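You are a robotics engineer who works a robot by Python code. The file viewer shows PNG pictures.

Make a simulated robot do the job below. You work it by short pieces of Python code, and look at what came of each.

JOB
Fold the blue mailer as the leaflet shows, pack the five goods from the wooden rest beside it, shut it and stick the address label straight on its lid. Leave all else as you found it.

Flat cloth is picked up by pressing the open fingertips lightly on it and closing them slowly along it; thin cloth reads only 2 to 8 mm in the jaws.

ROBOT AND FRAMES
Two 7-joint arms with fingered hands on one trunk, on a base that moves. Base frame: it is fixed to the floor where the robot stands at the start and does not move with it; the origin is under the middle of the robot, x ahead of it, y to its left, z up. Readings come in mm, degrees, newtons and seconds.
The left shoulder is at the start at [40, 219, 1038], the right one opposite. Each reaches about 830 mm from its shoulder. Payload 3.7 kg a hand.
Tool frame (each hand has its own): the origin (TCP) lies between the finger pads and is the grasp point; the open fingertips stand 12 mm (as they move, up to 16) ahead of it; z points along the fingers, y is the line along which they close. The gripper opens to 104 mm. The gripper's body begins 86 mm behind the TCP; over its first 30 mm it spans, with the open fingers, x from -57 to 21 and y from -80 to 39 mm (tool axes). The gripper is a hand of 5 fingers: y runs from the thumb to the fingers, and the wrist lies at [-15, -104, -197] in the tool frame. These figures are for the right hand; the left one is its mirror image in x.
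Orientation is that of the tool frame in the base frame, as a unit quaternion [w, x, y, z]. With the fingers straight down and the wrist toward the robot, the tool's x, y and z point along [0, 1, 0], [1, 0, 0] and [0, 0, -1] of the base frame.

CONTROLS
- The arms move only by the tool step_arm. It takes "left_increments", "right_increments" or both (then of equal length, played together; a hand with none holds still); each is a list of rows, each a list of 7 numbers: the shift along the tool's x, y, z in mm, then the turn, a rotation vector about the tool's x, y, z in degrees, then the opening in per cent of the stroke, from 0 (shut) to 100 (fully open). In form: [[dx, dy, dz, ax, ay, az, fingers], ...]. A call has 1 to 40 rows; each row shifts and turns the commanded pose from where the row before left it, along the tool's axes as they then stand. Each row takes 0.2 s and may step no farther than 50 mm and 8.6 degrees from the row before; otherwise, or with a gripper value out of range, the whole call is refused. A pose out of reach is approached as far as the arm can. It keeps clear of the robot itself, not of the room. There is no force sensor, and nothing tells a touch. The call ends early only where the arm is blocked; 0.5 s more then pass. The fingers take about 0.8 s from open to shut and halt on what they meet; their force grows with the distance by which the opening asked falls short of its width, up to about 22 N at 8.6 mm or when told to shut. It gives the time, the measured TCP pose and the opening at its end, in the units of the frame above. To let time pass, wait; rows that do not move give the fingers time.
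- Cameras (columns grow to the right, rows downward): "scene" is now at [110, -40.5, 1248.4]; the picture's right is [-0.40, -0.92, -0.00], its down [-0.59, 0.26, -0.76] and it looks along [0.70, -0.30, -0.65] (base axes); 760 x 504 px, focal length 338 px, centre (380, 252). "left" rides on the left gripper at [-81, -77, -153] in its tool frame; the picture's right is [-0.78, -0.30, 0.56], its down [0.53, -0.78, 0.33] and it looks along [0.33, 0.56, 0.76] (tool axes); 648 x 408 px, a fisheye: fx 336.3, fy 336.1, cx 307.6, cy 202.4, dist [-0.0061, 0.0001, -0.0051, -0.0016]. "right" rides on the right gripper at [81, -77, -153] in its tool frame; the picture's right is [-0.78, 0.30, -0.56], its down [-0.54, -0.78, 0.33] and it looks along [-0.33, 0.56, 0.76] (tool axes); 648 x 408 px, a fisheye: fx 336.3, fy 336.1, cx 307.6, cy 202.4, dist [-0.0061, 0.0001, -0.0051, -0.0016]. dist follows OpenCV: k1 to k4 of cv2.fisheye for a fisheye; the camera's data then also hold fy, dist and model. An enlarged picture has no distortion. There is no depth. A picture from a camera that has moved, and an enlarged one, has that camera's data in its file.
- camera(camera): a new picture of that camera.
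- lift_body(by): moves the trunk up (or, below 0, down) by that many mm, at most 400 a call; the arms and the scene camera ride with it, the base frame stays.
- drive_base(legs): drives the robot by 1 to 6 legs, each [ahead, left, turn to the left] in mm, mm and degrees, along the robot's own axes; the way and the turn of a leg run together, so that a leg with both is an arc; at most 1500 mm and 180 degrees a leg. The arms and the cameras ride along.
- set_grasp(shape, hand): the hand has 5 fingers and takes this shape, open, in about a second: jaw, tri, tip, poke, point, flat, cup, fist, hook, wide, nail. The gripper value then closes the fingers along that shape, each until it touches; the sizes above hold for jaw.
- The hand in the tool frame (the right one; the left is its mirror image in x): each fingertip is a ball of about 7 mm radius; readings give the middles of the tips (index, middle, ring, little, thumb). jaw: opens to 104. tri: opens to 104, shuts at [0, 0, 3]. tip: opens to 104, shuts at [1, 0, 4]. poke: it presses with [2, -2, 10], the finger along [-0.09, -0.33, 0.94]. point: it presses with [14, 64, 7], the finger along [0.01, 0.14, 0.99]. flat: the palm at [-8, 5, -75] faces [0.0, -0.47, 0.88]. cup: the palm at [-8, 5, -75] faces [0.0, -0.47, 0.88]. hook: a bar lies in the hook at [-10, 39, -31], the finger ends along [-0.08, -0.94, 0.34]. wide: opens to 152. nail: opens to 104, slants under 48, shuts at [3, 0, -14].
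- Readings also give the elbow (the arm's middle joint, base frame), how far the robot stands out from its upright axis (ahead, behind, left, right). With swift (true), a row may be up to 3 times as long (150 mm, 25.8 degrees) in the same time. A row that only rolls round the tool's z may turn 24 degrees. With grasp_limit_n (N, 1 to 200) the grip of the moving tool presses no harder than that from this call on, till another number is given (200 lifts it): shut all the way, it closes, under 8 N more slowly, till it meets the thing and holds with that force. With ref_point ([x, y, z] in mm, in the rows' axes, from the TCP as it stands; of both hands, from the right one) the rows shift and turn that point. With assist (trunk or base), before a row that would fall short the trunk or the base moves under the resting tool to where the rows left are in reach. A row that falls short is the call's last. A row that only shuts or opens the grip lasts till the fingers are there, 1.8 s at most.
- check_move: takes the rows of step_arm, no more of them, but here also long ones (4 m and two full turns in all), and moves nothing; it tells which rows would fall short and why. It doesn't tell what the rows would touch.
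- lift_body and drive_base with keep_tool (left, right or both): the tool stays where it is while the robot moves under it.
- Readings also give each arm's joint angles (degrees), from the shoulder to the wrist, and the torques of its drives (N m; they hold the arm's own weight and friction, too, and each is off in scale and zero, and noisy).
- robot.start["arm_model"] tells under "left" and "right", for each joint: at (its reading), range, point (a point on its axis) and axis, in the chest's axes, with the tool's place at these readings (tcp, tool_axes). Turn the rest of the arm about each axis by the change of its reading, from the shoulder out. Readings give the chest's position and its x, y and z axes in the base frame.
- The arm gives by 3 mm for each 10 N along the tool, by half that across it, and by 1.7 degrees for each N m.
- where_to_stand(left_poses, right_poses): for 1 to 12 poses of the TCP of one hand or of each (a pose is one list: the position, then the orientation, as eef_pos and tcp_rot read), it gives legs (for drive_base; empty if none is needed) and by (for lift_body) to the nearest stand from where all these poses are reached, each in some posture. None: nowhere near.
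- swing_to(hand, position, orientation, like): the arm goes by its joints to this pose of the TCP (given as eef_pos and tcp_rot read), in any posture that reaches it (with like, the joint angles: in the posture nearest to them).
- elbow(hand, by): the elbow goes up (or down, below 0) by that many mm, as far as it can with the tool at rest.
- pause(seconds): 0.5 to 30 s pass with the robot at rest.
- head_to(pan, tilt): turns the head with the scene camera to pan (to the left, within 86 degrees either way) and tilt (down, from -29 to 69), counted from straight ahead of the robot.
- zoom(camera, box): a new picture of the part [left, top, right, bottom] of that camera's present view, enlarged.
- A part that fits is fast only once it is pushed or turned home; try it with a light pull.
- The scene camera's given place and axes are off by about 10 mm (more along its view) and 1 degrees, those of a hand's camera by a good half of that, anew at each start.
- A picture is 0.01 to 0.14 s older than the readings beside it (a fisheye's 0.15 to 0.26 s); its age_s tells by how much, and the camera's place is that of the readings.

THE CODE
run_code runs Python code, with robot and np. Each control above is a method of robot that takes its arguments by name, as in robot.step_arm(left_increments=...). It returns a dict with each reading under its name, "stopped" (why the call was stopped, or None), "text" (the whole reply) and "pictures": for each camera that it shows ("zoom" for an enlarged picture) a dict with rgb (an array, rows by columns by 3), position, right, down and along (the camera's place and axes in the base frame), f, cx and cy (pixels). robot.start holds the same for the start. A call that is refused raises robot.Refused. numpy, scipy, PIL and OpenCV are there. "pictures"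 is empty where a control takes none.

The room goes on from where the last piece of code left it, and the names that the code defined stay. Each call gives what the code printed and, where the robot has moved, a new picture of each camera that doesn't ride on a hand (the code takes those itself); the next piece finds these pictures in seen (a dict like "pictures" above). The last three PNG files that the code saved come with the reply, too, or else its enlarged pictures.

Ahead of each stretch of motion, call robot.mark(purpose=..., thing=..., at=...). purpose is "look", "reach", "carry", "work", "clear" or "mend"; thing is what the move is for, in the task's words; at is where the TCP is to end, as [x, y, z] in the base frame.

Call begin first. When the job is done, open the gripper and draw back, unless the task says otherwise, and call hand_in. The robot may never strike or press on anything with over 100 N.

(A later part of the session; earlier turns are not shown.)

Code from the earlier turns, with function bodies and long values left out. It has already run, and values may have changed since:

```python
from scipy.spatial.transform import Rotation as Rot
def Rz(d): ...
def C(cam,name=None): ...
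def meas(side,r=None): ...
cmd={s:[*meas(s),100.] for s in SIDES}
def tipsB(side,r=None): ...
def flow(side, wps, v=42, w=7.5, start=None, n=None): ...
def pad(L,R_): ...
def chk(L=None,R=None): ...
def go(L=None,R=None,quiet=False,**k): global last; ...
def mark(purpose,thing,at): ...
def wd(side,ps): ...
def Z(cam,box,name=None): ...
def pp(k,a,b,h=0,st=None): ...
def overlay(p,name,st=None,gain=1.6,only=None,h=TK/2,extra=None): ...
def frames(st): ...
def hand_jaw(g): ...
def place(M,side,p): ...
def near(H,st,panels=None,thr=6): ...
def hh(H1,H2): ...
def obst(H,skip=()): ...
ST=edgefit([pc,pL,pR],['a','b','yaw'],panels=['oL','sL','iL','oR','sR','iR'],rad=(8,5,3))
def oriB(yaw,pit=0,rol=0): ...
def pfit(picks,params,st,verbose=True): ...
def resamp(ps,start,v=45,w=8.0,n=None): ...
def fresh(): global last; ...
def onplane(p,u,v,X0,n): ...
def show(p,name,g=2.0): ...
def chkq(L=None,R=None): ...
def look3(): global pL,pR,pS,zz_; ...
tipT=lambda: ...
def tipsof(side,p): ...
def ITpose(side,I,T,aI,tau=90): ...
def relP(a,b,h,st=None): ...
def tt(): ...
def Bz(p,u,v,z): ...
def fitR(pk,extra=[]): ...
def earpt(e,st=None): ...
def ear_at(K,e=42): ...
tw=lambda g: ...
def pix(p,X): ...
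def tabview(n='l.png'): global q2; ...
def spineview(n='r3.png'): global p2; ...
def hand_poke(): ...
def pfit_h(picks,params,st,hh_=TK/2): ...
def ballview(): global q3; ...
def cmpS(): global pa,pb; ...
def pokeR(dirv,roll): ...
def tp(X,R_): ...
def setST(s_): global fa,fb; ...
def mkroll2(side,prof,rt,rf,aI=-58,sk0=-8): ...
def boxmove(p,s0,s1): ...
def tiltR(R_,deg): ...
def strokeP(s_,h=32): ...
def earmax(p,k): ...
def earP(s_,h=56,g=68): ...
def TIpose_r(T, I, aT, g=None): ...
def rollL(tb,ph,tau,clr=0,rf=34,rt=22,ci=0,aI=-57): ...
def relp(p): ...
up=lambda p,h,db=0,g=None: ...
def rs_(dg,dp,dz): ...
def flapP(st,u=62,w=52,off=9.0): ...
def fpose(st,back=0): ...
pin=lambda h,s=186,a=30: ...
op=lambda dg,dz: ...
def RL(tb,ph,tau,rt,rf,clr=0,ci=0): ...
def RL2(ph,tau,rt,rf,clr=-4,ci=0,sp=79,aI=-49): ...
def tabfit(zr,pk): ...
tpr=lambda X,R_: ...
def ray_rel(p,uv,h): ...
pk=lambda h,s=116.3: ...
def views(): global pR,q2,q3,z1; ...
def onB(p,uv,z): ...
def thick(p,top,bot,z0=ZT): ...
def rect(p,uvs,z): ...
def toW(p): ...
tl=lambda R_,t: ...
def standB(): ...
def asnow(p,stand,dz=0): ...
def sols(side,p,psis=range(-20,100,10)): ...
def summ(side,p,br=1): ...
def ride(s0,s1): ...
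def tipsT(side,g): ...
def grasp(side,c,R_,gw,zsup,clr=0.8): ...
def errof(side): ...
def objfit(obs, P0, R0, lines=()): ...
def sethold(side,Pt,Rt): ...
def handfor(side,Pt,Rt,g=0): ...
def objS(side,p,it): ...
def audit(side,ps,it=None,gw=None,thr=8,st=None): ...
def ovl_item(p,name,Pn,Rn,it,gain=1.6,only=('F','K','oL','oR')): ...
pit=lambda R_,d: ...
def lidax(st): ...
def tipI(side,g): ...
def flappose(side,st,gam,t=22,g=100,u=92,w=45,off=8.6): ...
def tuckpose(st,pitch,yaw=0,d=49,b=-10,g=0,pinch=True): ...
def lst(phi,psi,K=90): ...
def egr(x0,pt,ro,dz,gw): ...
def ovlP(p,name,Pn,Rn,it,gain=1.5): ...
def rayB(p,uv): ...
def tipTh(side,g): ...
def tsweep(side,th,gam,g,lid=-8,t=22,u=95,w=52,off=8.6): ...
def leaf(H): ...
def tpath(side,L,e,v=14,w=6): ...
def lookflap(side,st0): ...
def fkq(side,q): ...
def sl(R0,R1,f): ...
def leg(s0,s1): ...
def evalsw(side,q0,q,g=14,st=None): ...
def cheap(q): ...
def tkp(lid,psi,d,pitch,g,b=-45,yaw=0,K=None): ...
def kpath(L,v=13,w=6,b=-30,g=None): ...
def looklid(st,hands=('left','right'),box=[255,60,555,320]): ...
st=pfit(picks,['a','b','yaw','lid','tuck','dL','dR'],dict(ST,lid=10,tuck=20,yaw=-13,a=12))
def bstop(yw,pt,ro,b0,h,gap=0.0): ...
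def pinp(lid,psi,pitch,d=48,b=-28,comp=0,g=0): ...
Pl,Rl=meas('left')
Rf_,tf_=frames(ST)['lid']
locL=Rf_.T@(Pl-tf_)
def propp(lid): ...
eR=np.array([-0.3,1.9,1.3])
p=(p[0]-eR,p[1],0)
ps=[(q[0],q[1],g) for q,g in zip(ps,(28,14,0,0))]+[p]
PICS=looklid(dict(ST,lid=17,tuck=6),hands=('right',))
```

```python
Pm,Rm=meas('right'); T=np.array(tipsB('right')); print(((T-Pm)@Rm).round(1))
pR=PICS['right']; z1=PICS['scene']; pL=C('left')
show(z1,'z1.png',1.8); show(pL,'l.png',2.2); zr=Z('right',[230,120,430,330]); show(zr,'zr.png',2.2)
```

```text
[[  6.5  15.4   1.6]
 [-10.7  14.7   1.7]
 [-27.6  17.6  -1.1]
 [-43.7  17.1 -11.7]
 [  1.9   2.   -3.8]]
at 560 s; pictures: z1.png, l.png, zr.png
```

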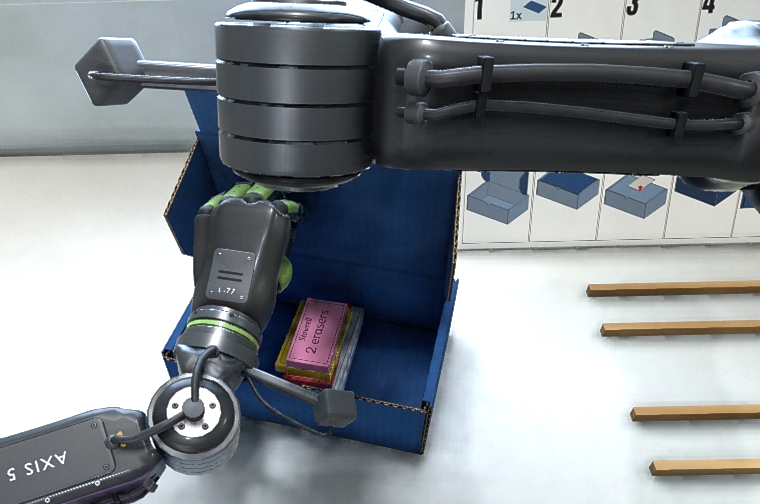

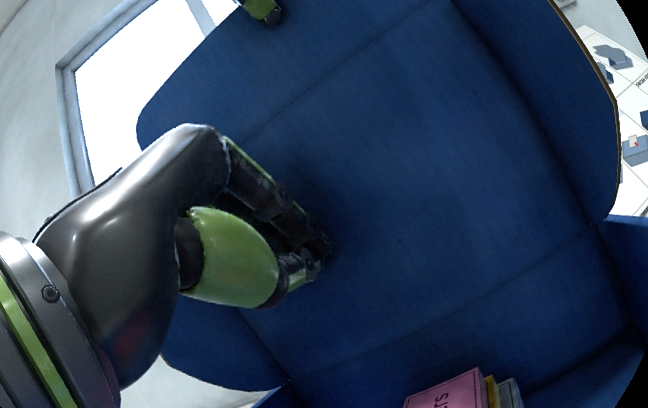

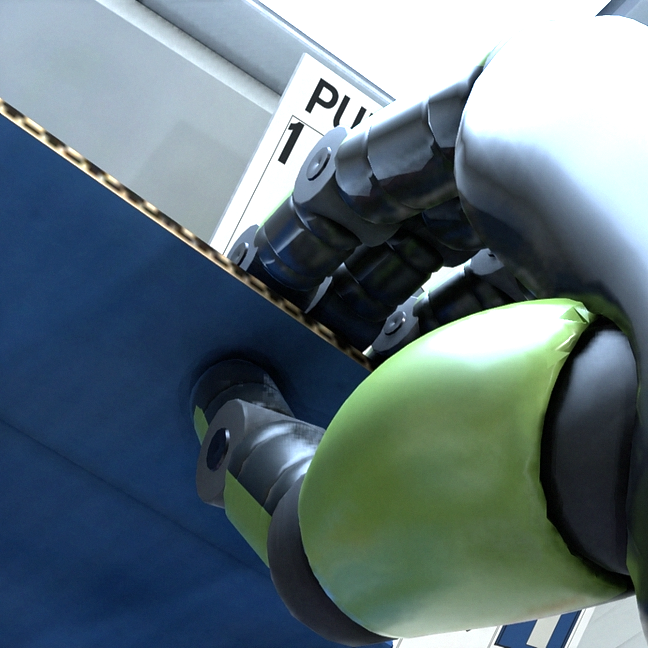

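```python
picks=[(z1,'base',-79.2,-123.2,422,453),(z1,'F',-157.3,-120,427,406),(z1,'F',-157.3,120,165,353),(z1,'lid',310.5,111.8,194,137),(z1,'dL',280.5,180.1,165,215),(z1,'dL',225,180.1,181,250),
 (pR,'tuck',375.6,100.7,101,95),(pR,'lid',310.5,111.8,77,165),(pR,'dL',280.5,180.1,0,243),(pL,'dR',225,-180.1,619,109),(pL,'K',156.3,-113,598,221),(pL,'K',156.3,113,286,383),(pL,'tuck',375.6,100.7,138,122),(pL,'dL',225,180.1,165,363)]
st=pfit(picks,['a','b','yaw','lid','tuck','dL','dR'],dict(ST,lid=15,tuck=-5,yaw=-16))
overlay(z1,'z1.png',st,gain=1.6); overlay(pR,'r.png',st,gain=1.8,only=['lid','tuck','dL','dR','K','F']); overlay(pL,'l.png',st,gain=1.8,only=['lid','tuck','dL','dR','K','F'])
R_,t_=frames(st)['tuck']; print(((T-t_)@R_).round(1))
R_,t_=frames(st)['lid']; print(((np.array(tipsB('left'))-t_)@R_).round(1))
```

```text
{'a': 16.5, 'b': -49.2, 'yaw': -15.5, 'lid': 14.5, 'tuck': 3.0, 'dL': 75.2, 'dR': 81.6} [ 1. -0. -1.  3.  0.  4.  3. -1. -2.  2.  0.  4.  6.  0.  2. -1. -2.  0. -2. -2. -6.  2.  5. -3. -2.  5.  3.  2.]
[[361.7 -19.   -8.5]
 [361.2 -36.2  -8.6]
 [364.4 -53.1 -11.5]
 [374.4 -69.4  -9.4]
 [364.  -24.3   5.6]]
[[235.5  27.8   9.8]
 [236.2  46.7  11.2]
 [237.9  61.8  13.8]
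 [248.1  77.7  22.6]
 [232.1  36.6  15.1]]
at 560 s; pictures: z1.png, r.png, l.png
```

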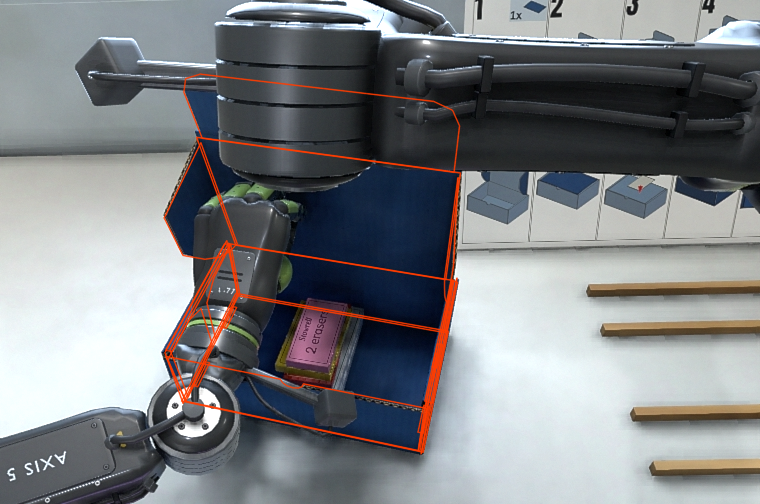

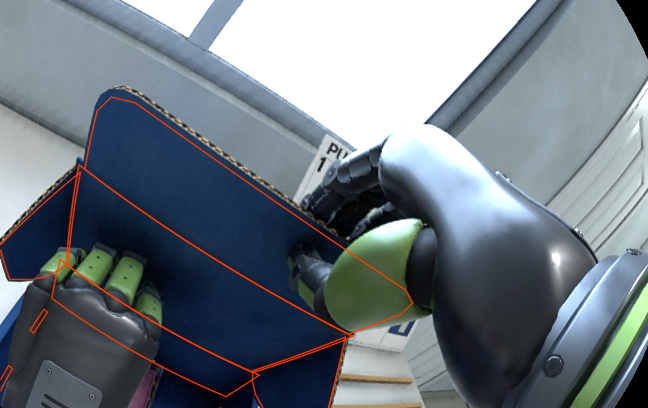

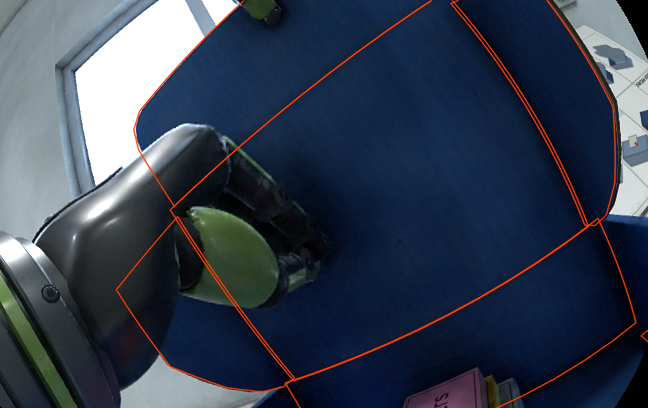

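```python
ST.update({k:float(st[k]) for k in ['a','b','yaw','lid','tuck','dL','dR']})
fa=Rz(ST['yaw'])@[1.,0,0]; fb=Rz(ST['yaw'])@[0,1.,0]
cT=np.array([0,8.5,-1.]); Pm,Rm=meas('right'); R_,t_=frames(ST)['tuck']; locT=R_.T@(Pm+Rm@cT-t_); print(locT)
def pinq(lid,psi,pitch,comp=0,g=0,dy=2.5):
    st=dict(ST,lid=lid,tuck=psi); R_=oriB(dy,pitch,0); X=pp('tuck',*locT,st); Hn=pp('lid',156.3,locT[1],0,st); u=(Hn-X)/np.linalg.norm(Hn-X)
    return (X+comp*u-R_@cT,R_,g),st
eR=np.array([-0.5,2.3,1.0])
KP=[(12,9,46,0),(9,16,54,0.5),(3,29,60,1.5),(-1,46,66,1.5)]
ps=[pinq(*x)[0] for x in KP]; ps=[(p[0]-eR,p[1],0) for p in ps]
waitL=(relP(-25,215,150),oriB(-45,42),0)
RL0=cmd['left'][1]
psL=flow('left',[(relP(-5,38,158),RL0,0),(relP(-62,75,160),sl(RL0,waitL[1],0.25),0),(relP(-66,160,156),sl(RL0,waitL[1],0.7),0),waitL],v=38)
psR=resamp(ps,cmd['right'],v=8,w=4.5); print(len(psL),len(psR))
(a_,b_),n=pad(psL,psR)
for i,(p,q) in enumerate(zip(a_,b_)):
    f=min(1,(i+1)/len(psR)); s_=dict(ST,lid=14.5-15.5*f,tuck=3+43*f)
    H=place(hand_jaw(p[2]),'left',p); H2=place(hand_jaw(10),'right',q); print(p[0].round(0),[x[:3] for x in near(H,s_,thr=25)[:1]],obst(H),'|',q[0].round(0),hh(H,H2))
print(chkq(psL,psR))
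```

```text
[362.6 -25.8  -1.5]
9 9
[ 40. -20. 958.] [] (85, 'table', 'wrist') | [  31.  -83. 1073.] (69, 'index', 'thumb')
[  9.  -2. 961.] [] (93, 'table', 'wrist') | [  33.  -83. 1072.] (83, 'index', 'thumb')
[-19.  27. 962.] [] (109, 'table', 'wrist') | [  34.  -83. 1072.] (79, 'palm', 'cam')
[-22.  54. 962.] [] (114, 'disp', 'wrist') | [  35.  -84. 1072.] (69, 'palm', 'cam')
[-18.  80. 961.] [] (90, 'disp', 'wrist') | [  38.  -84. 1071.] (73, 'palm', 'cam')
[-11. 105. 960.] [] (82, 'disp', 'wrist') | [  41.  -85. 1071.] (86, 'palm', 'cam')
[ -2. 127. 958.] [] (87, 'disp', 'wrist') | [  48.  -87. 1069.] (104, 'palm', 'cam')
[ 20. 147. 955.] [] (97, 'disp', 'wrist') | [  52.  -88. 1066.] (130, 'index', 'cam')
[ 50. 165. 952.] [] (106, 'disp', 'wrist') | [  54.  -89. 1061.] (161, 'index', 'cam')
check 9 : every row is in reach
at 560 s; pictures: scene
```

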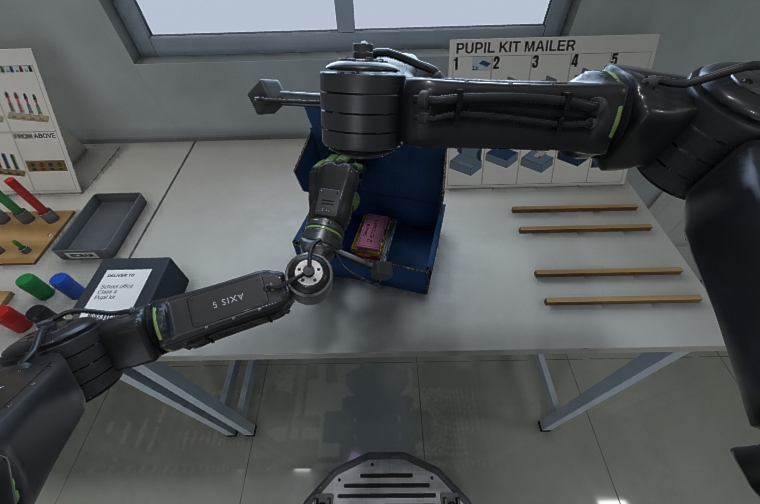

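```python
mark('work','tuck flap of the mailer',pinq(-7,96,90)[0][0])
go(psL[:6],psR[:6])
PICS=looklid(dict(ST,lid=7,tuck=20))
```

```text
t 562.2 | ["left joints allow a turn about the tool's z of: [0.0, 0.0]", "right joints allow a turn about the tool's z of: [10.0, -110.0]"]
left P [-14.1 108.3 962.2] err [-3.   3.2  2.6] rot [-0.3 -0.1  0.2] gap 0.2 q [ 44.  70. -68. 116. -96. -13. 161.]
right P [  39.3  -81.8 1073. ] err [-2.   3.5  2.3] rot [0.  0.3 0.2] gap 13.8 q [  92.   14. -101.  110.    0. -109.  101.]
at 562 s; pictures: scene, l.png, r.png, z1.png
```

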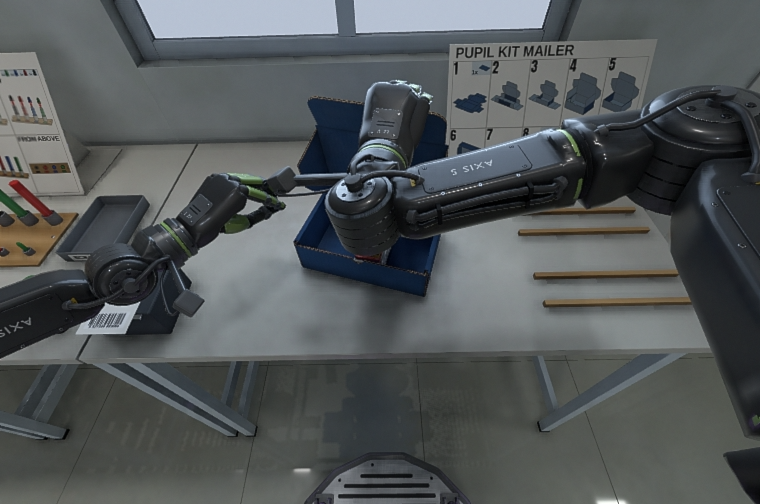

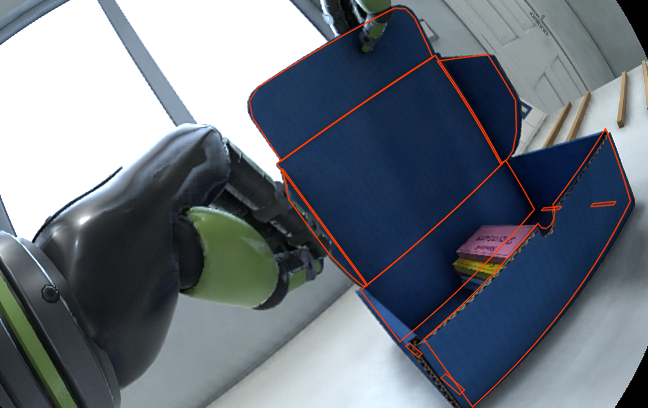

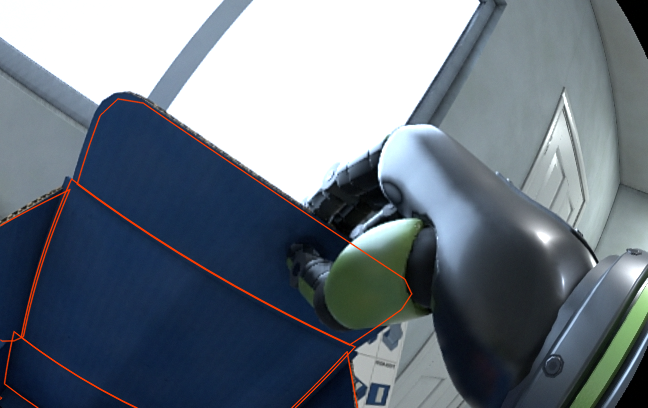

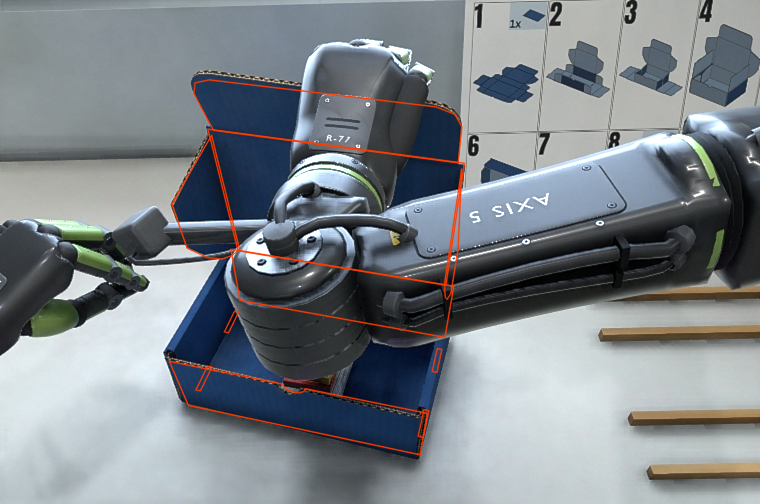

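```python
eR=np.array([-1.8,3.3,2.0])
KP=[(3,29,60,1.0),(-1,46,66,1.5),(-5,70,78,1.5),(-8,96,88,1.5)]
ps=[pinq(*x)[0] for x in KP]; ps=[(p[0]-eR,p[1],0) for p in ps]
psR=resamp(ps,cmd['right'],v=8,w=5)
waitL=(relP(-35,205,135),oriB(-22,18),0)
psL=flow('left',[(cmd['left'][0]+[6,22,-10],oriB(-24,32),0),waitL],n=len(psR))
print(len(psL),len(psR))
(a_,b_),n=pad(psL,psR)
for i,(p,q) in enumerate(zip(a_,b_)):
    H=place(hand_jaw(p[2]),'left',p); H2=place(hand_jaw(10),'right',q); print(p[0].round(0),[x[:3] for x in near(H,ST,thr=25)[:1]],obst(H),'|',q[0].round(0),hh(H,H2))
chk(psL,psR)
print(summ('right',ps[-1],-1),[(x[0],x[1].tolist()) for x in sols('right',ps[-1]) if x[1][5]<0])
```

```text
8 8
[-11. 108. 958.] [] (96, 'disp', 'wrist') | [  48.  -88. 1069.] (78, 'palm', 'cam')
[-10. 112. 956.] [] (110, 'disp', 'wrist') | [  53.  -89. 1065.] (74, 'palm', 'cam')
[ -9. 117. 954.] [] (122, 'disp', 'wrist') | [  55.  -90. 1059.] (73, 'palm', 'cam')
[ -7. 122. 952.] [] (134, 'disp', 'wrist') | [  56.  -90. 1053.] (77, 'palm', 'cam')
[ -4. 129. 949.] [] (134, 'table', 'thumb') | [  56.  -90. 1046.] (85, 'index', 'cam')
[  5. 137. 946.] [] (131, 'table', 'thumb') | [  58.  -90. 1039.] (98, 'index', 'cam')
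[ 20. 147. 942.] [] (128, 'table', 'thumb') | [  59.  -91. 1031.] (114, 'index', 'cam')
[ 38. 158. 937.] [] (124, 'table', 'thumb') | [  60.  -91. 1024.] (129, 'cam', 'cam')
check 8 : every row is in reach
left fingertips at the last pose, as now bent (base frame): [[679.0, -278.0, 937.0], [692.0, -265.0, 937.0], [702.0, -253.0, 940.0], [713.0, -241.0, 952.0], [680.0, -267.0, 937.0]]
right fingertips at the last pose, as now bent (base frame): [[678.0, -518.0, 1038.0], [672.0, -533.0, 1037.0], [663.0, -548.0, 1039.0], [647.0, -557.0, 1043.0], [670.0, -519.0, 1026.0]]
psi -10..90 e.g. 30 [29, 5, -53, 88, -97, -65, 93] [(-10, [13, -16, -25, 88, -136, -39, 109]), (0, [16, -10, -31, 88, -123, -44, 103]), (10, [20, -5, -38, 88, -113, -51, 98]), (20, [24, 0, -46, 88, -105, -58, 95]), (30, [29, 5, -53, 88, -97, -65, 93]), (40, [35, 8, -61, 88, -90, -72, 93]), (50, [41, 11, -70, 88, -83, -79, 93]), (60, [48, 13, -79, 88, -76, -86, 95]), (70, [54, 14, -88, 88, -69, -93, 97]), (80, [61, 13, -97, 88, -62, -100, 100]), (90, [68, 12, -106, 88, -54, -106, 104])]
at 562 s; pictures: scene
```

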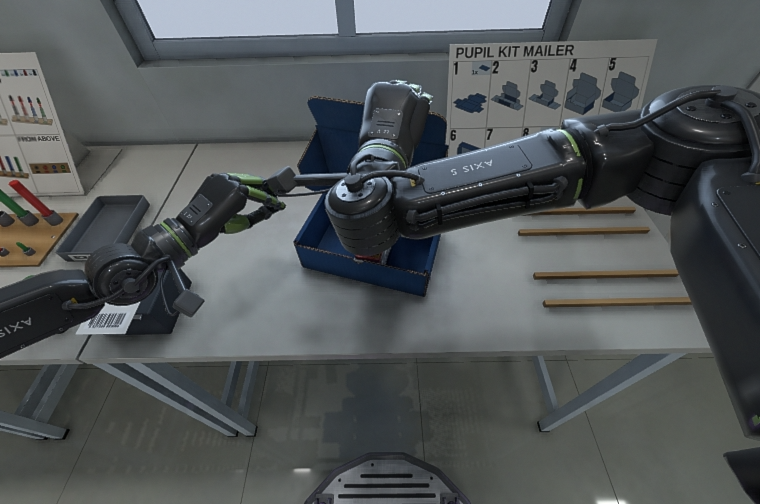

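```python
go(psL,psR)
PICS=looklid(dict(ST,lid=-8,tuck=96))
```

```text
t 565.4 | ["left joints allow a turn about the tool's z of: [350.0, 0.0]", "right joints allow a turn about the tool's z of: [100.0, -180.0]"]
left P [ 35.4 159.4 939.2] err [-2.4  1.7  1.9] rot [-0.5  0.1  0. ] gap 0.2 q [  37.   48.  -24.  102. -112.   60.  171.]
right P [  59.9  -89.2 1027.6] err [-0.5  1.8  4.1] rot [ 0.  -0.5 -0.2] gap 12.2 q [  76.   10. -114.   89.  -46. -111.  107.]
at 565 s; pictures: scene, l.png, r.png, z1.png
```

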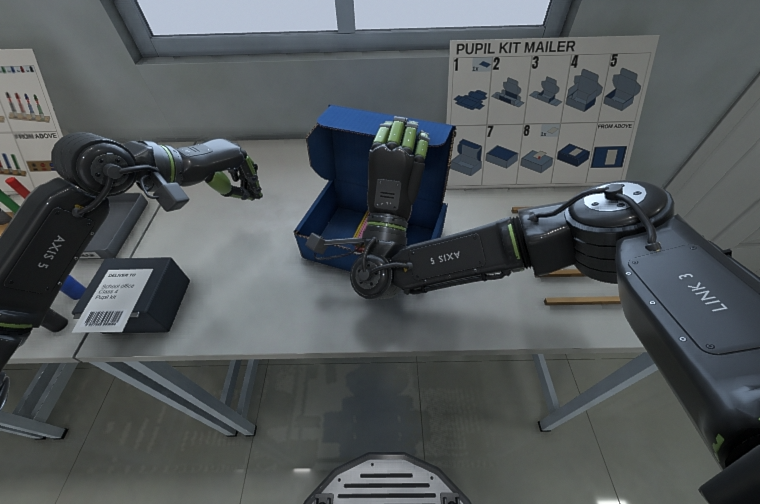

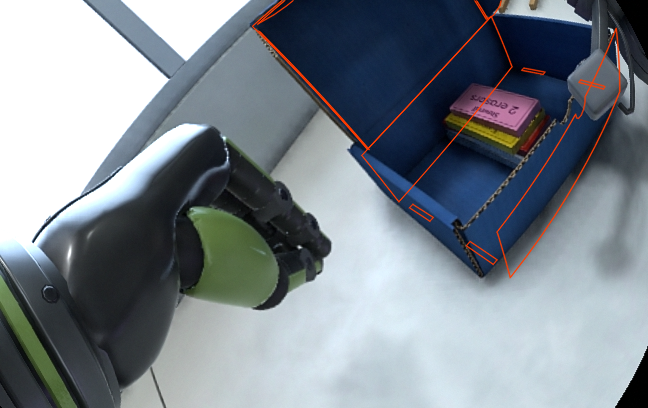

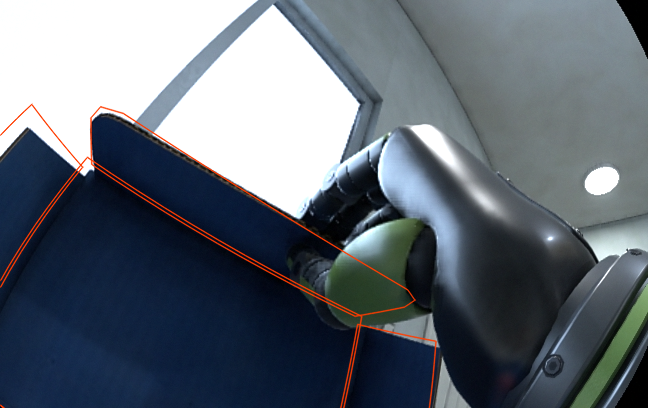

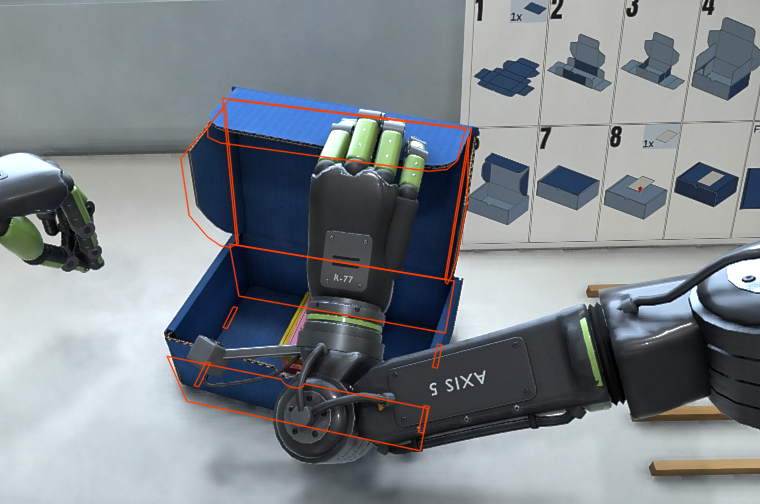

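```python
pL=PICS['left']; z1=PICS['scene']; pR=PICS['right']
picks=[(z1,'F',-157.3,120,166,333),(z1,'base',-79.2,123.2,186,394),(z1,'lid',310.5,111.8,233,88),(z1,'lid',310.5,-111.8,479,129),(z1,'dL',280.5,180.1,190,150),(z1,'dL',225,180.1,198,206),(z1,'K',156.3,118,233,236),(z1,'K',156.3,-118,459,279),
 (pL,'F',-157.3,120,461,228),(pL,'base',-79.2,123.2,483,277),(pL,'K',156.3,118,353,147),(pR,'dL',280.5,180.1,27,129),(pR,'lid',310.5,111.8,88,170),(pR,'tuck',375.6,100.7,97,118)]
st=pfit(picks,['a','b','yaw','lid','tuck','dL','pit','dz'],dict(ST,lid=-8,tuck=92,pit=0))
overlay(z1,'z1.png',st,gain=1.6); overlay(pL,'l.png',st,gain=1.8,only=['lid','tuck','dL','dR','K','F'])
print(pp('base',79.2,0,-1.55,st),pp('base',-79.2,0,-1.55,st))
Pm,Rm=meas('right'); R_,t_=frames(st)['tuck']; print(R_.T@(Pm+Rm@cT-t_)); print(((np.array(tipsB('right'))-Pm)@Rm).round(1))
```

```text
{'a': 28.3, 'b': -48.2, 'yaw': -19.6, 'lid': -4.8, 'tuck': 93.2, 'dL': 78.4, 'pit': 1.3, 'dz': -0.0} [ -0.   4.  -5. -11.  -1.   2.  -4.   0.  -1.   1.  -1.  -0.   8.  -4.  -5.  -1.   2.  -1.   0.  -0.   0.   0.   3.   0.   2.   2.   1.   1.]
[102.9 -74.8 798.9] [-46.3 -21.6 802.5]
[366.5 -28.   -2.3]
[[  7.   15.2   3.9]
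 [-11.5  15.4   2.8]
 [-27.1  15.9  -0.2]
 [-42.9  15.6 -12.3]
 [  1.1   1.8  -1.6]]
at 565 s; pictures: z1.png, l.png
```

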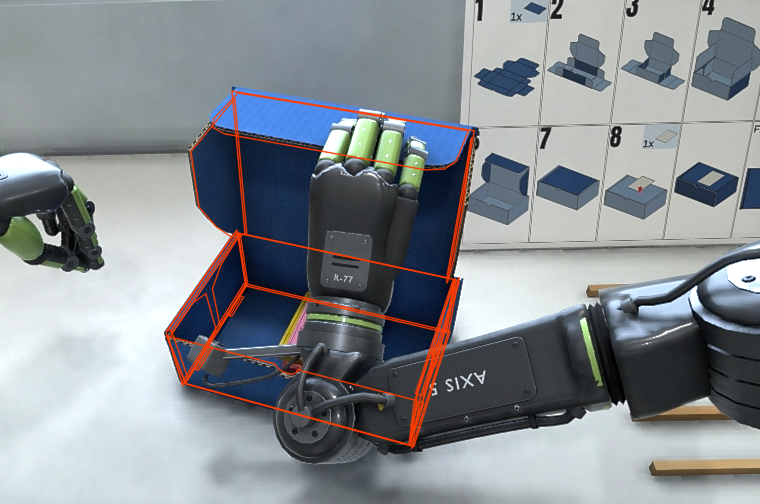

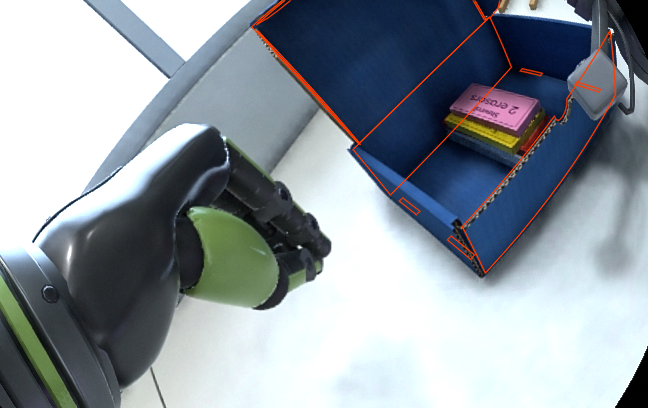

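```python
st=pfit(picks,['a','b','yaw','lid','tuck','dL','K'],dict(ST,lid=-5,tuck=92,a=28,yaw=-19.6))
ST.update({k:float(st[k]) for k in ['a','b','yaw','lid','tuck','dL','K']})
fa=Rz(ST['yaw'])@[1.,0,0]; fb=Rz(ST['yaw'])@[0,1.,0]
R_,t_=frames(ST)['tuck']; locT=R_.T@(Pm+Rm@cT-t_); print(locT)
def pinq(phi,psi,pitch,comp=0,g=0,dy=6.5,K=89.5):
    st=dict(ST,K=K,lid=180-phi-K,tuck=psi); R_=oriB(dy,pitch,0); X=pp('tuck',*locT,st); Hn=pp('lid',156.3,locT[1],0,st); u=(Hn-X)/np.linalg.norm(Hn-X)
    return (X+comp*u-R_@cT,R_,g),st
eR=np.array([-1,2.3,2.5])
ps=[pinq(*x)[0] for x in [(88,78,88),(78,66,88),(66,58,88)]]; ps=[(p[0]-eR,p[1],0) for p in ps]
psR=resamp(ps,cmd['right'],v=12,w=5); print(len(psR),[p[0].round(0) for p in ps]); print(chkq(None,psR))
p,s_=pinq(66,58,88); print(near(place(hand_jaw(10),'right',p),s_,thr=25,panels=['F','oL','oR','dL','dR','lid'])[:3],obst(place(hand_jaw(10),'right',p)))
```

```text
{'a': 30.7, 'b': -49.3, 'yaw': -19.6, 'lid': -10.2, 'tuck': 95.9, 'dL': 80.1, 'K': 93.0} [  1.   4.  -3. -12.  -1.   1.  -4.  -0.  -0.  -0.  -0.  -0.   6.  -3.  -6.   0.   2.  -0.  -1.  -1.   1.   0.   6.  -2.   3.  -0.   1.   1.]
[365.  -27.8  -2.6]
7 [array([  43.,  -85., 1035.]), array([  18.,  -76., 1033.]), array([ -11.,  -66., 1019.])]
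check 7 : every row is in reach
[] (74, 'table', 'wrist')
at 565 s; pictures: scene
```

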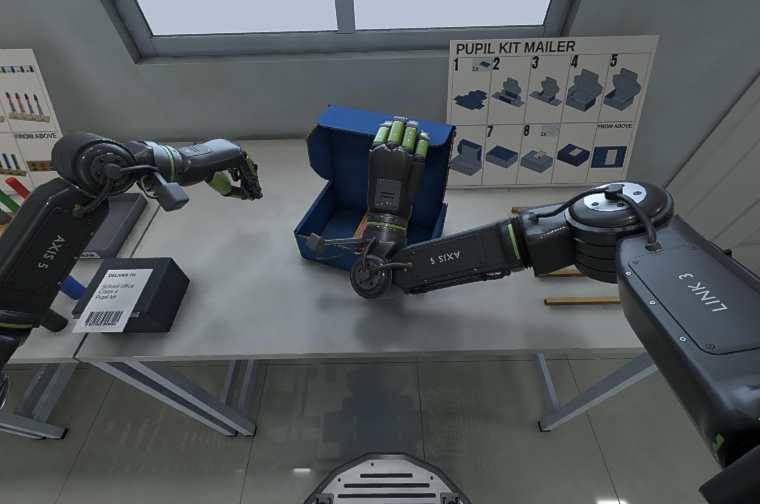

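```python
ST.update(a=28.0,b=-48.5,K=89.7,lid=-5,tuck=94)
R_,t_=frames(ST)['tuck']; locT=R_.T@(Pm+Rm@cT-t_); print(locT)
ps=[pinq(*x)[0] for x in [(88,78,88),(78,66,88),(66,58,88)]]; ps=[(p[0]-eR,p[1],0) for p in ps]
psR=resamp(ps,cmd['right'],v=12,w=5)
mark('work','lid of the mailer (lower it so the dust flaps go inside)',ps[-1][0])
go(None,psR)
s_=dict(ST,lid=180-66-89.7,tuck=58,dL=85,dR=85)
PICS=looklid(s_)
```

```text
[361.4 -27.7  -2. ]
t 567.2 | ["right joints allow a turn about the tool's z of: [70.0, -210.0]"]
left P [ 35.7 160.9 939.3] err [-2.1  3.2  2. ] rot [-0.5  0.1  0. ] gap 0.2 q [  37.   48.  -24.  103. -112.   60.  171.]
right P [ -10.6  -65.5 1019.4] err [0.2 0.5 1.1] rot [-0.3 -0.1 -0.1] gap 12.7 q [  64.   10. -106.   98.  -61. -114.   92.]
at 567 s; pictures: scene, l.png, r.png, z1.png
```

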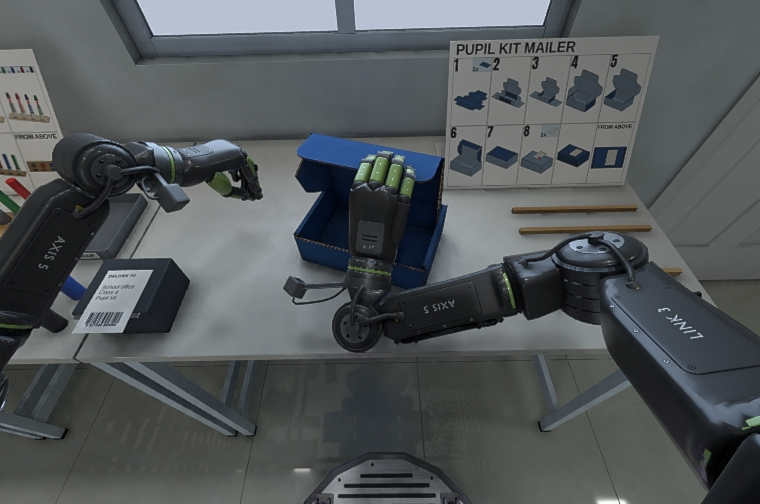

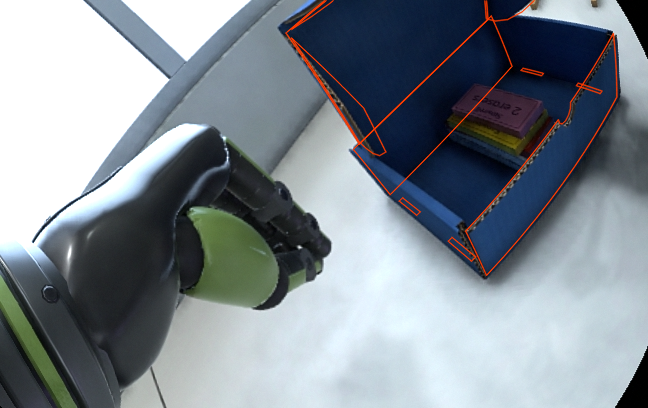

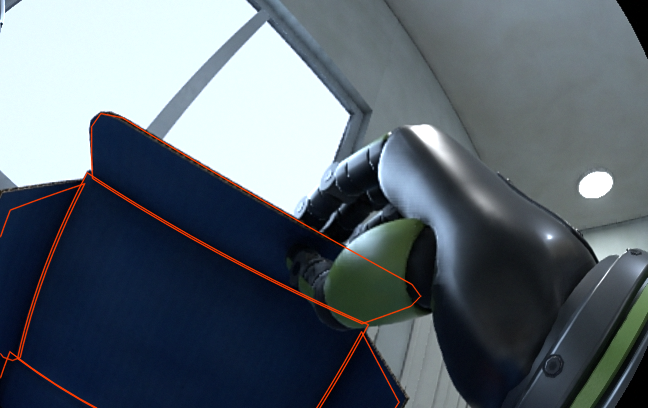

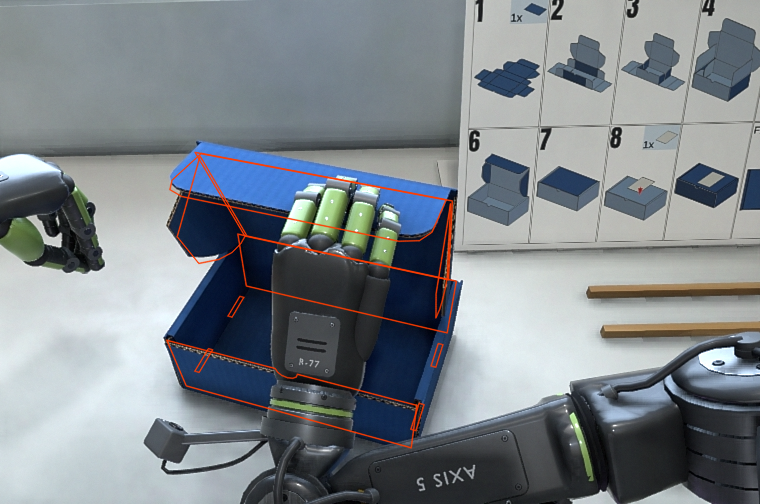

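```python
zl=Z('left',[320,85,430,195]); show(zl,'zl.png',2.2)
zl2=Z('left',[460,0,570,90]); show(zl2,'zl2.png',2.4)
zs=Z('scene',[290,160,360,215]); show(zs,'zs.png',2.2)
pL=PICS['left']; z1=PICS['scene']; pR=PICS['right']
picks=[(z1,'F',-157.3,120,165,338),(z1,'base',-79.2,123.2,186,392),(z1,'lid',310.5,111.8,199,143),(z1,'lid',310.5,-111.8,456,190),(z1,'dL',280.5,180.1,168,226),(z1,'dL',225,180.1,193,256),(z1,'K',156.3,-118,459,281),(z1,'tuck',375.6,100.7,175,187),
 (pL,'F',-157.3,120,465,231),(pL,'base',-79.2,123.2,485,278),(pL,'K',156.3,118,353,149),(pR,'lid',310.5,111.8,88,175),(pR,'tuck',375.6,100.7,96,116),(pR,'dR',280.5,-180.1,409,398)]
st=pfit(picks,['a','b','yaw','lid','tuck','dL','dR'],s_)
```

```text
{'a': 28.2, 'b': -49.0, 'yaw': -19.8, 'lid': 21.9, 'tuck': 65.5, 'dL': 79.0, 'dR': 75.5} [ 1.  3. -3. -7. -0.  1. -1.  1.  2.  0. -2. -0. -4. -2. -1. -0.  1. -0. -1.  0.  1. -2.  2. -0.  2.  4.  0. -1.]
at 567 s; pictures: zl.png, zl2.png, zs.png
```

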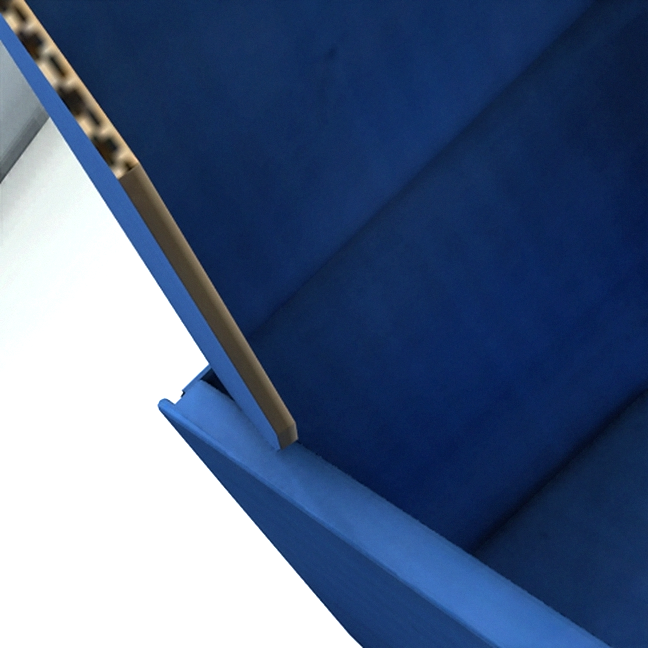

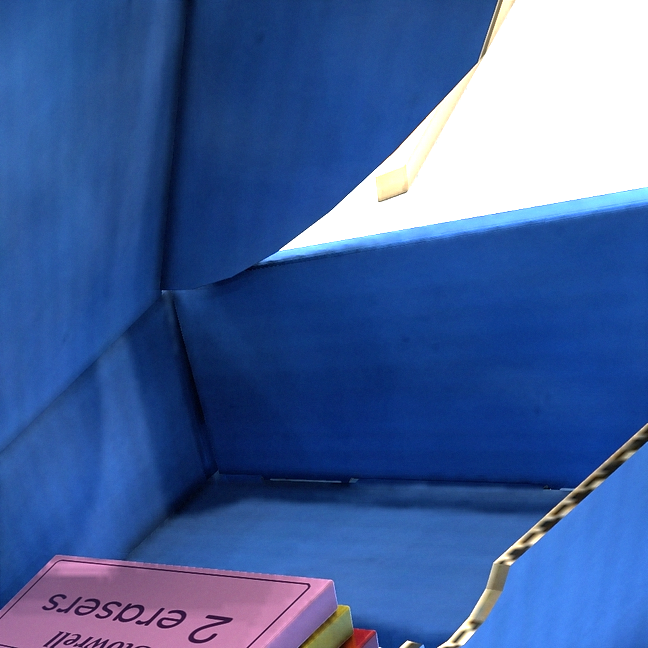

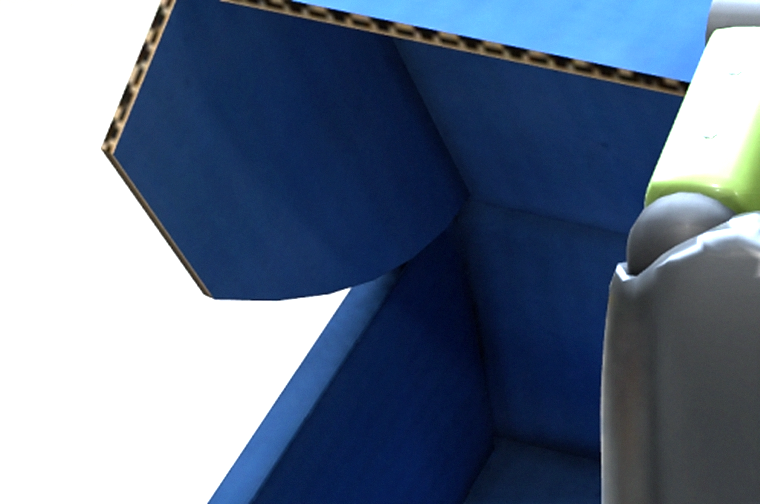

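```python
ST.update({k:float(st[k]) for k in ['a','b','yaw','lid','tuck','dL']}); ST['dR']=80
Pm,Rm=meas('right'); R_,t_=frames(ST)['tuck']; locT=R_.T@(Pm+Rm@cT-t_); print(locT)
eR=errof('right')
ps=[pinq(*x)[0] for x in [(62,62,88),(55,59,88)]]; ps=[(p[0]-eR,cmd['right'][1],0) for p in ps]
psR=resamp(ps,cmd['right'],v=9,w=5); print(len(psR),[p[0].round(0) for p in ps],chkq(None,psR))
p,s_=pinq(55,59,88); print(near(place(hand_jaw(10),'right',p),s_,thr=25,panels=['F','oL','oR','dL','dR','lid'])[:3],obst(place(hand_jaw(10),'right',p)))
go(None,psR)
s_=dict(ST,lid=180-55-89.7,tuck=59,dL=86,dR=86)
PICS=looklid(s_)
zl2=Z('left',[460,0,570,90]); show(zl2,'r.png',2.4)
```

```text
[365.  -28.7  -2.5]
5 [array([ -25.,  -61., 1008.]), array([-40., -55., 995.])] check 5 : every row is in reach
[] (55, 'table', 'wrist')
t 568.6 | ["right joints allow a turn about the tool's z of: [60.0, -230.0]"]
left P [ 34.3 161.  938.9] err [-3.4  3.3  1.6] rot [-0.6  0.1 -0. ] gap 0.2 q [  37.   48.  -24.  102. -112.   60.  171.]
right P [ -38.6  -54.1 1000.1] err [1.8 1.2 5.3] rot [-0.2 -0.8  0.1] gap 11.9 q [  55.    9. -102.   98.  -72. -111.   87.]
at 569 s; pictures: scene, l.png, z1.png, r.png
```

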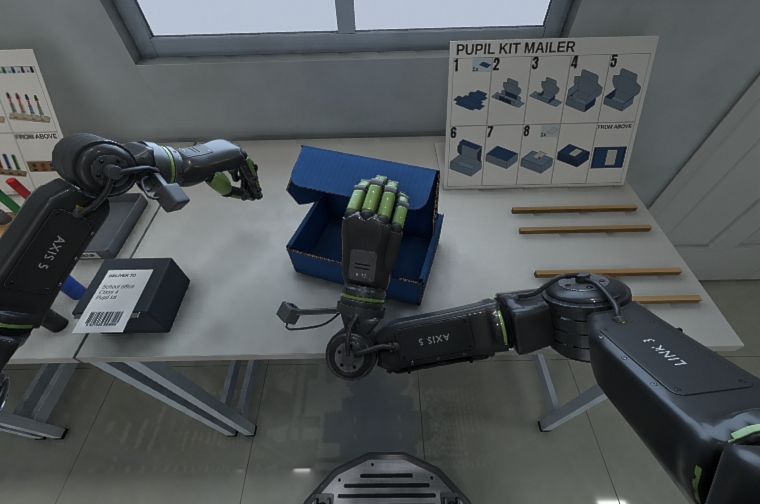

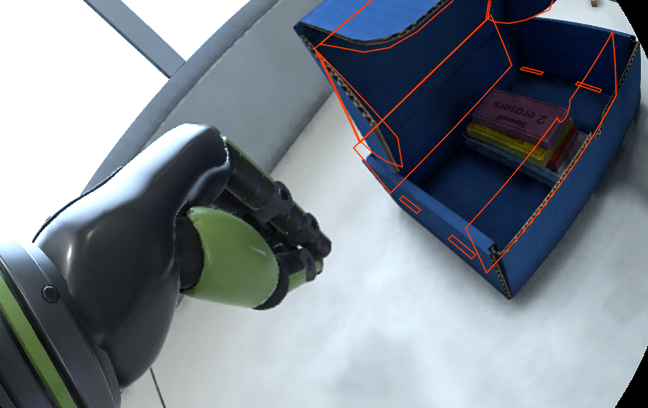

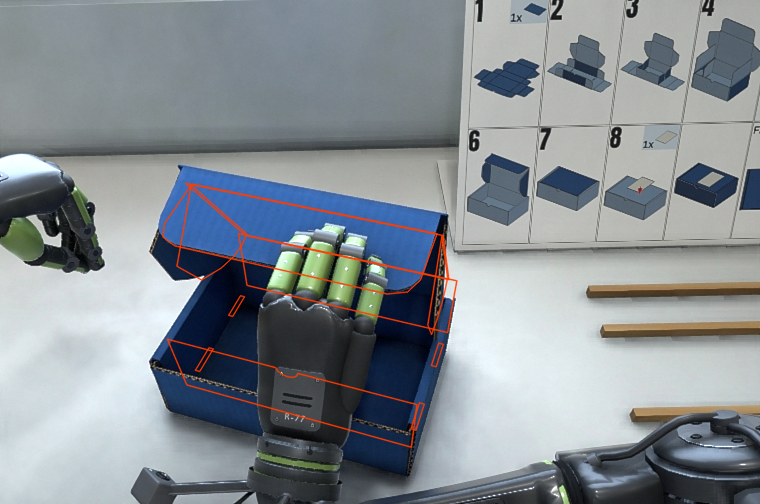

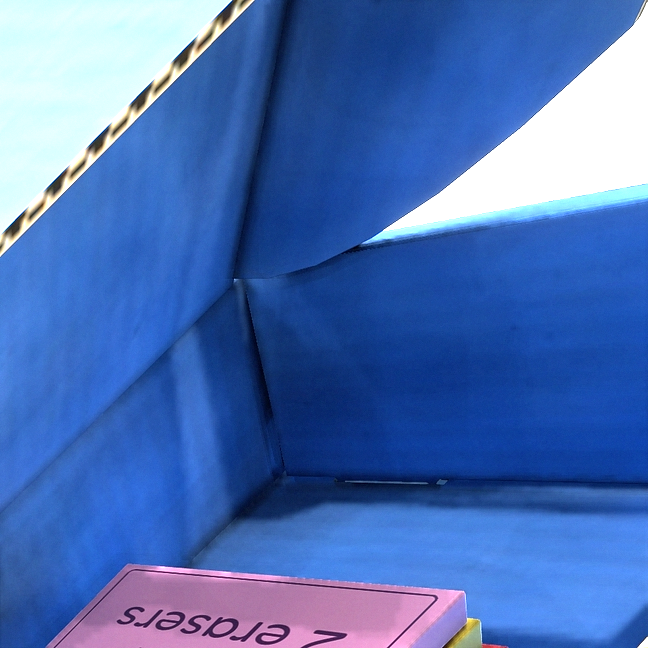

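```python
pL=PICS['left']; z1=PICS['scene']; pR=PICS['right']
zs=Z('scene',[278,160,348,215]); show(zs,'zs.png',2.0)
zs2=Z('scene',[405,175,465,250]); show(zs2,'zs2.png',2.0)
show(pR,'r.png',2.0)
picks=[(z1,'F',-157.3,120,152,364),(z1,'base',-79.2,123.2,170,410),(z1,'base',-79.2,-123.2,408,475),(z1,'lid',310.5,111.8,180,167),(z1,'lid',310.5,-111.8,446,214),(z1,'dL',280.5,180.1,151,251),(z1,'dL',225,180.1,175,279),(z1,'K',156.3,-118,452,301),
 (pL,'F',-157.3,120,494,256),(pL,'base',-79.2,123.2,510,298),(pL,'K',156.3,118,365,161),(pL,'lid',310.5,111.8,297,25)]
st=pfit(picks,['a','b','yaw','lid','dL'],dict(ST,a=0,lid=25,tuck=80))
```

```text
{'a': -0.1, 'b': -39.0, 'yaw': -19.2, 'lid': 23.0, 'dL': 77.8} [-1.  1. -1. -2. -1. -1.  1. -1. -0.  2.  0. -0.  0. -1. -4. -3.  5. -1.  1.  0.  3. -4.  0.  2.]
at 569 s; pictures: zs.png, zs2.png, r.png
```

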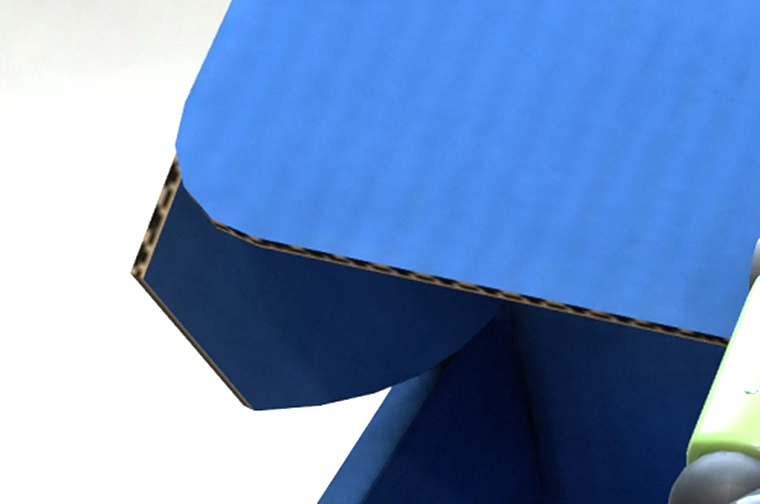

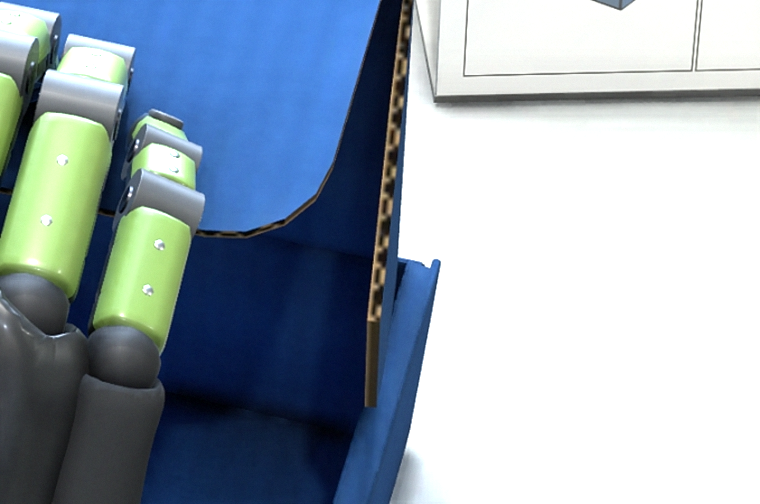

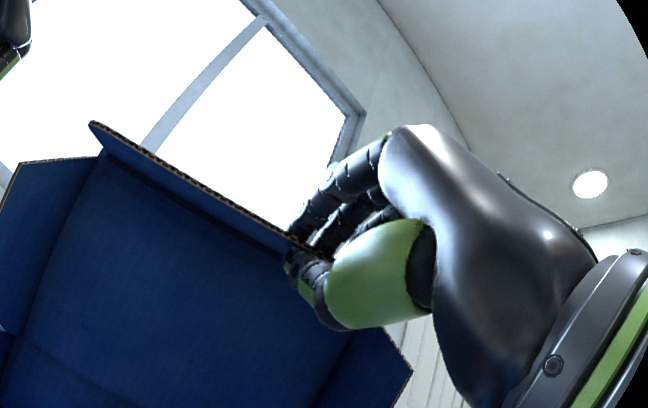

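```python
picks2=picks+[(zs2,'dR',280.5,-180.1,373,319),(zs2,'dR',225,-180.1,371,405),(zs2,'K',156.3,-121,432,262),(pR,'dR',280.5,-180.1,412,372),(pR,'dL',280.5,180.1,20,163),(zs,'dL',280.5,180.1,137,273),(zs,'dL',225,180.1,252,409),(zs,'tuck',381.75,87,250,240),(zs2,'tuck',381.75,-87,245,235),(pR,'tuck',378,97,91,123)]
st=pfit(picks2,['a','b','yaw','lid','dL','dR','tuck'],dict(st,dR=83))
Pm,Rm=meas('right'); R_,t_=frames(st)['tuck']; print(R_.T@(Pm+Rm@cT-t_)); print(((np.array(tipsB('right'))-t_)@R_).round(1)); print(((np.array(tipsB('right'))-Pm)@Rm).round(1))
overlay(zs2,'zs2.png',st,gain=1.8); overlay(zs,'zs.png',st,gain=1.8)
```

```text
{'a': 0.3, 'b': -39.2, 'yaw': -19.2, 'lid': 23.6, 'dL': 76.9, 'dR': 81.2, 'tuck': 83.6} [-0.  1. -0. -2. -1. -1.  0.  1. -1.  3. -0.  0. -0. -1. -4. -3.  5. -1.  1.  0.  3. -5.  1.  2.  0.  1.  0. -0. -2. -0. -0. -4.  3. -0.  0. -0.  0. -2.  0.
  0. -8.  0.  6.  1.]
[363.1 -26.9  -3.1]
[[357.2 -19.   -7.7]
 [355.3 -38.2  -8. ]
 [355.9 -54.9  -8.5]
 [367.4 -70.8  -9.1]
 [365.5 -25.1   5.3]]
[[  7.4  14.8   4. ]
 [-11.9  15.6   3.7]
 [-28.4  15.8   1.2]
 [-43.   12.8 -11.6]
 [  1.8  -0.2  -0.4]]
at 569 s; pictures: zs2.png, zs.png
```

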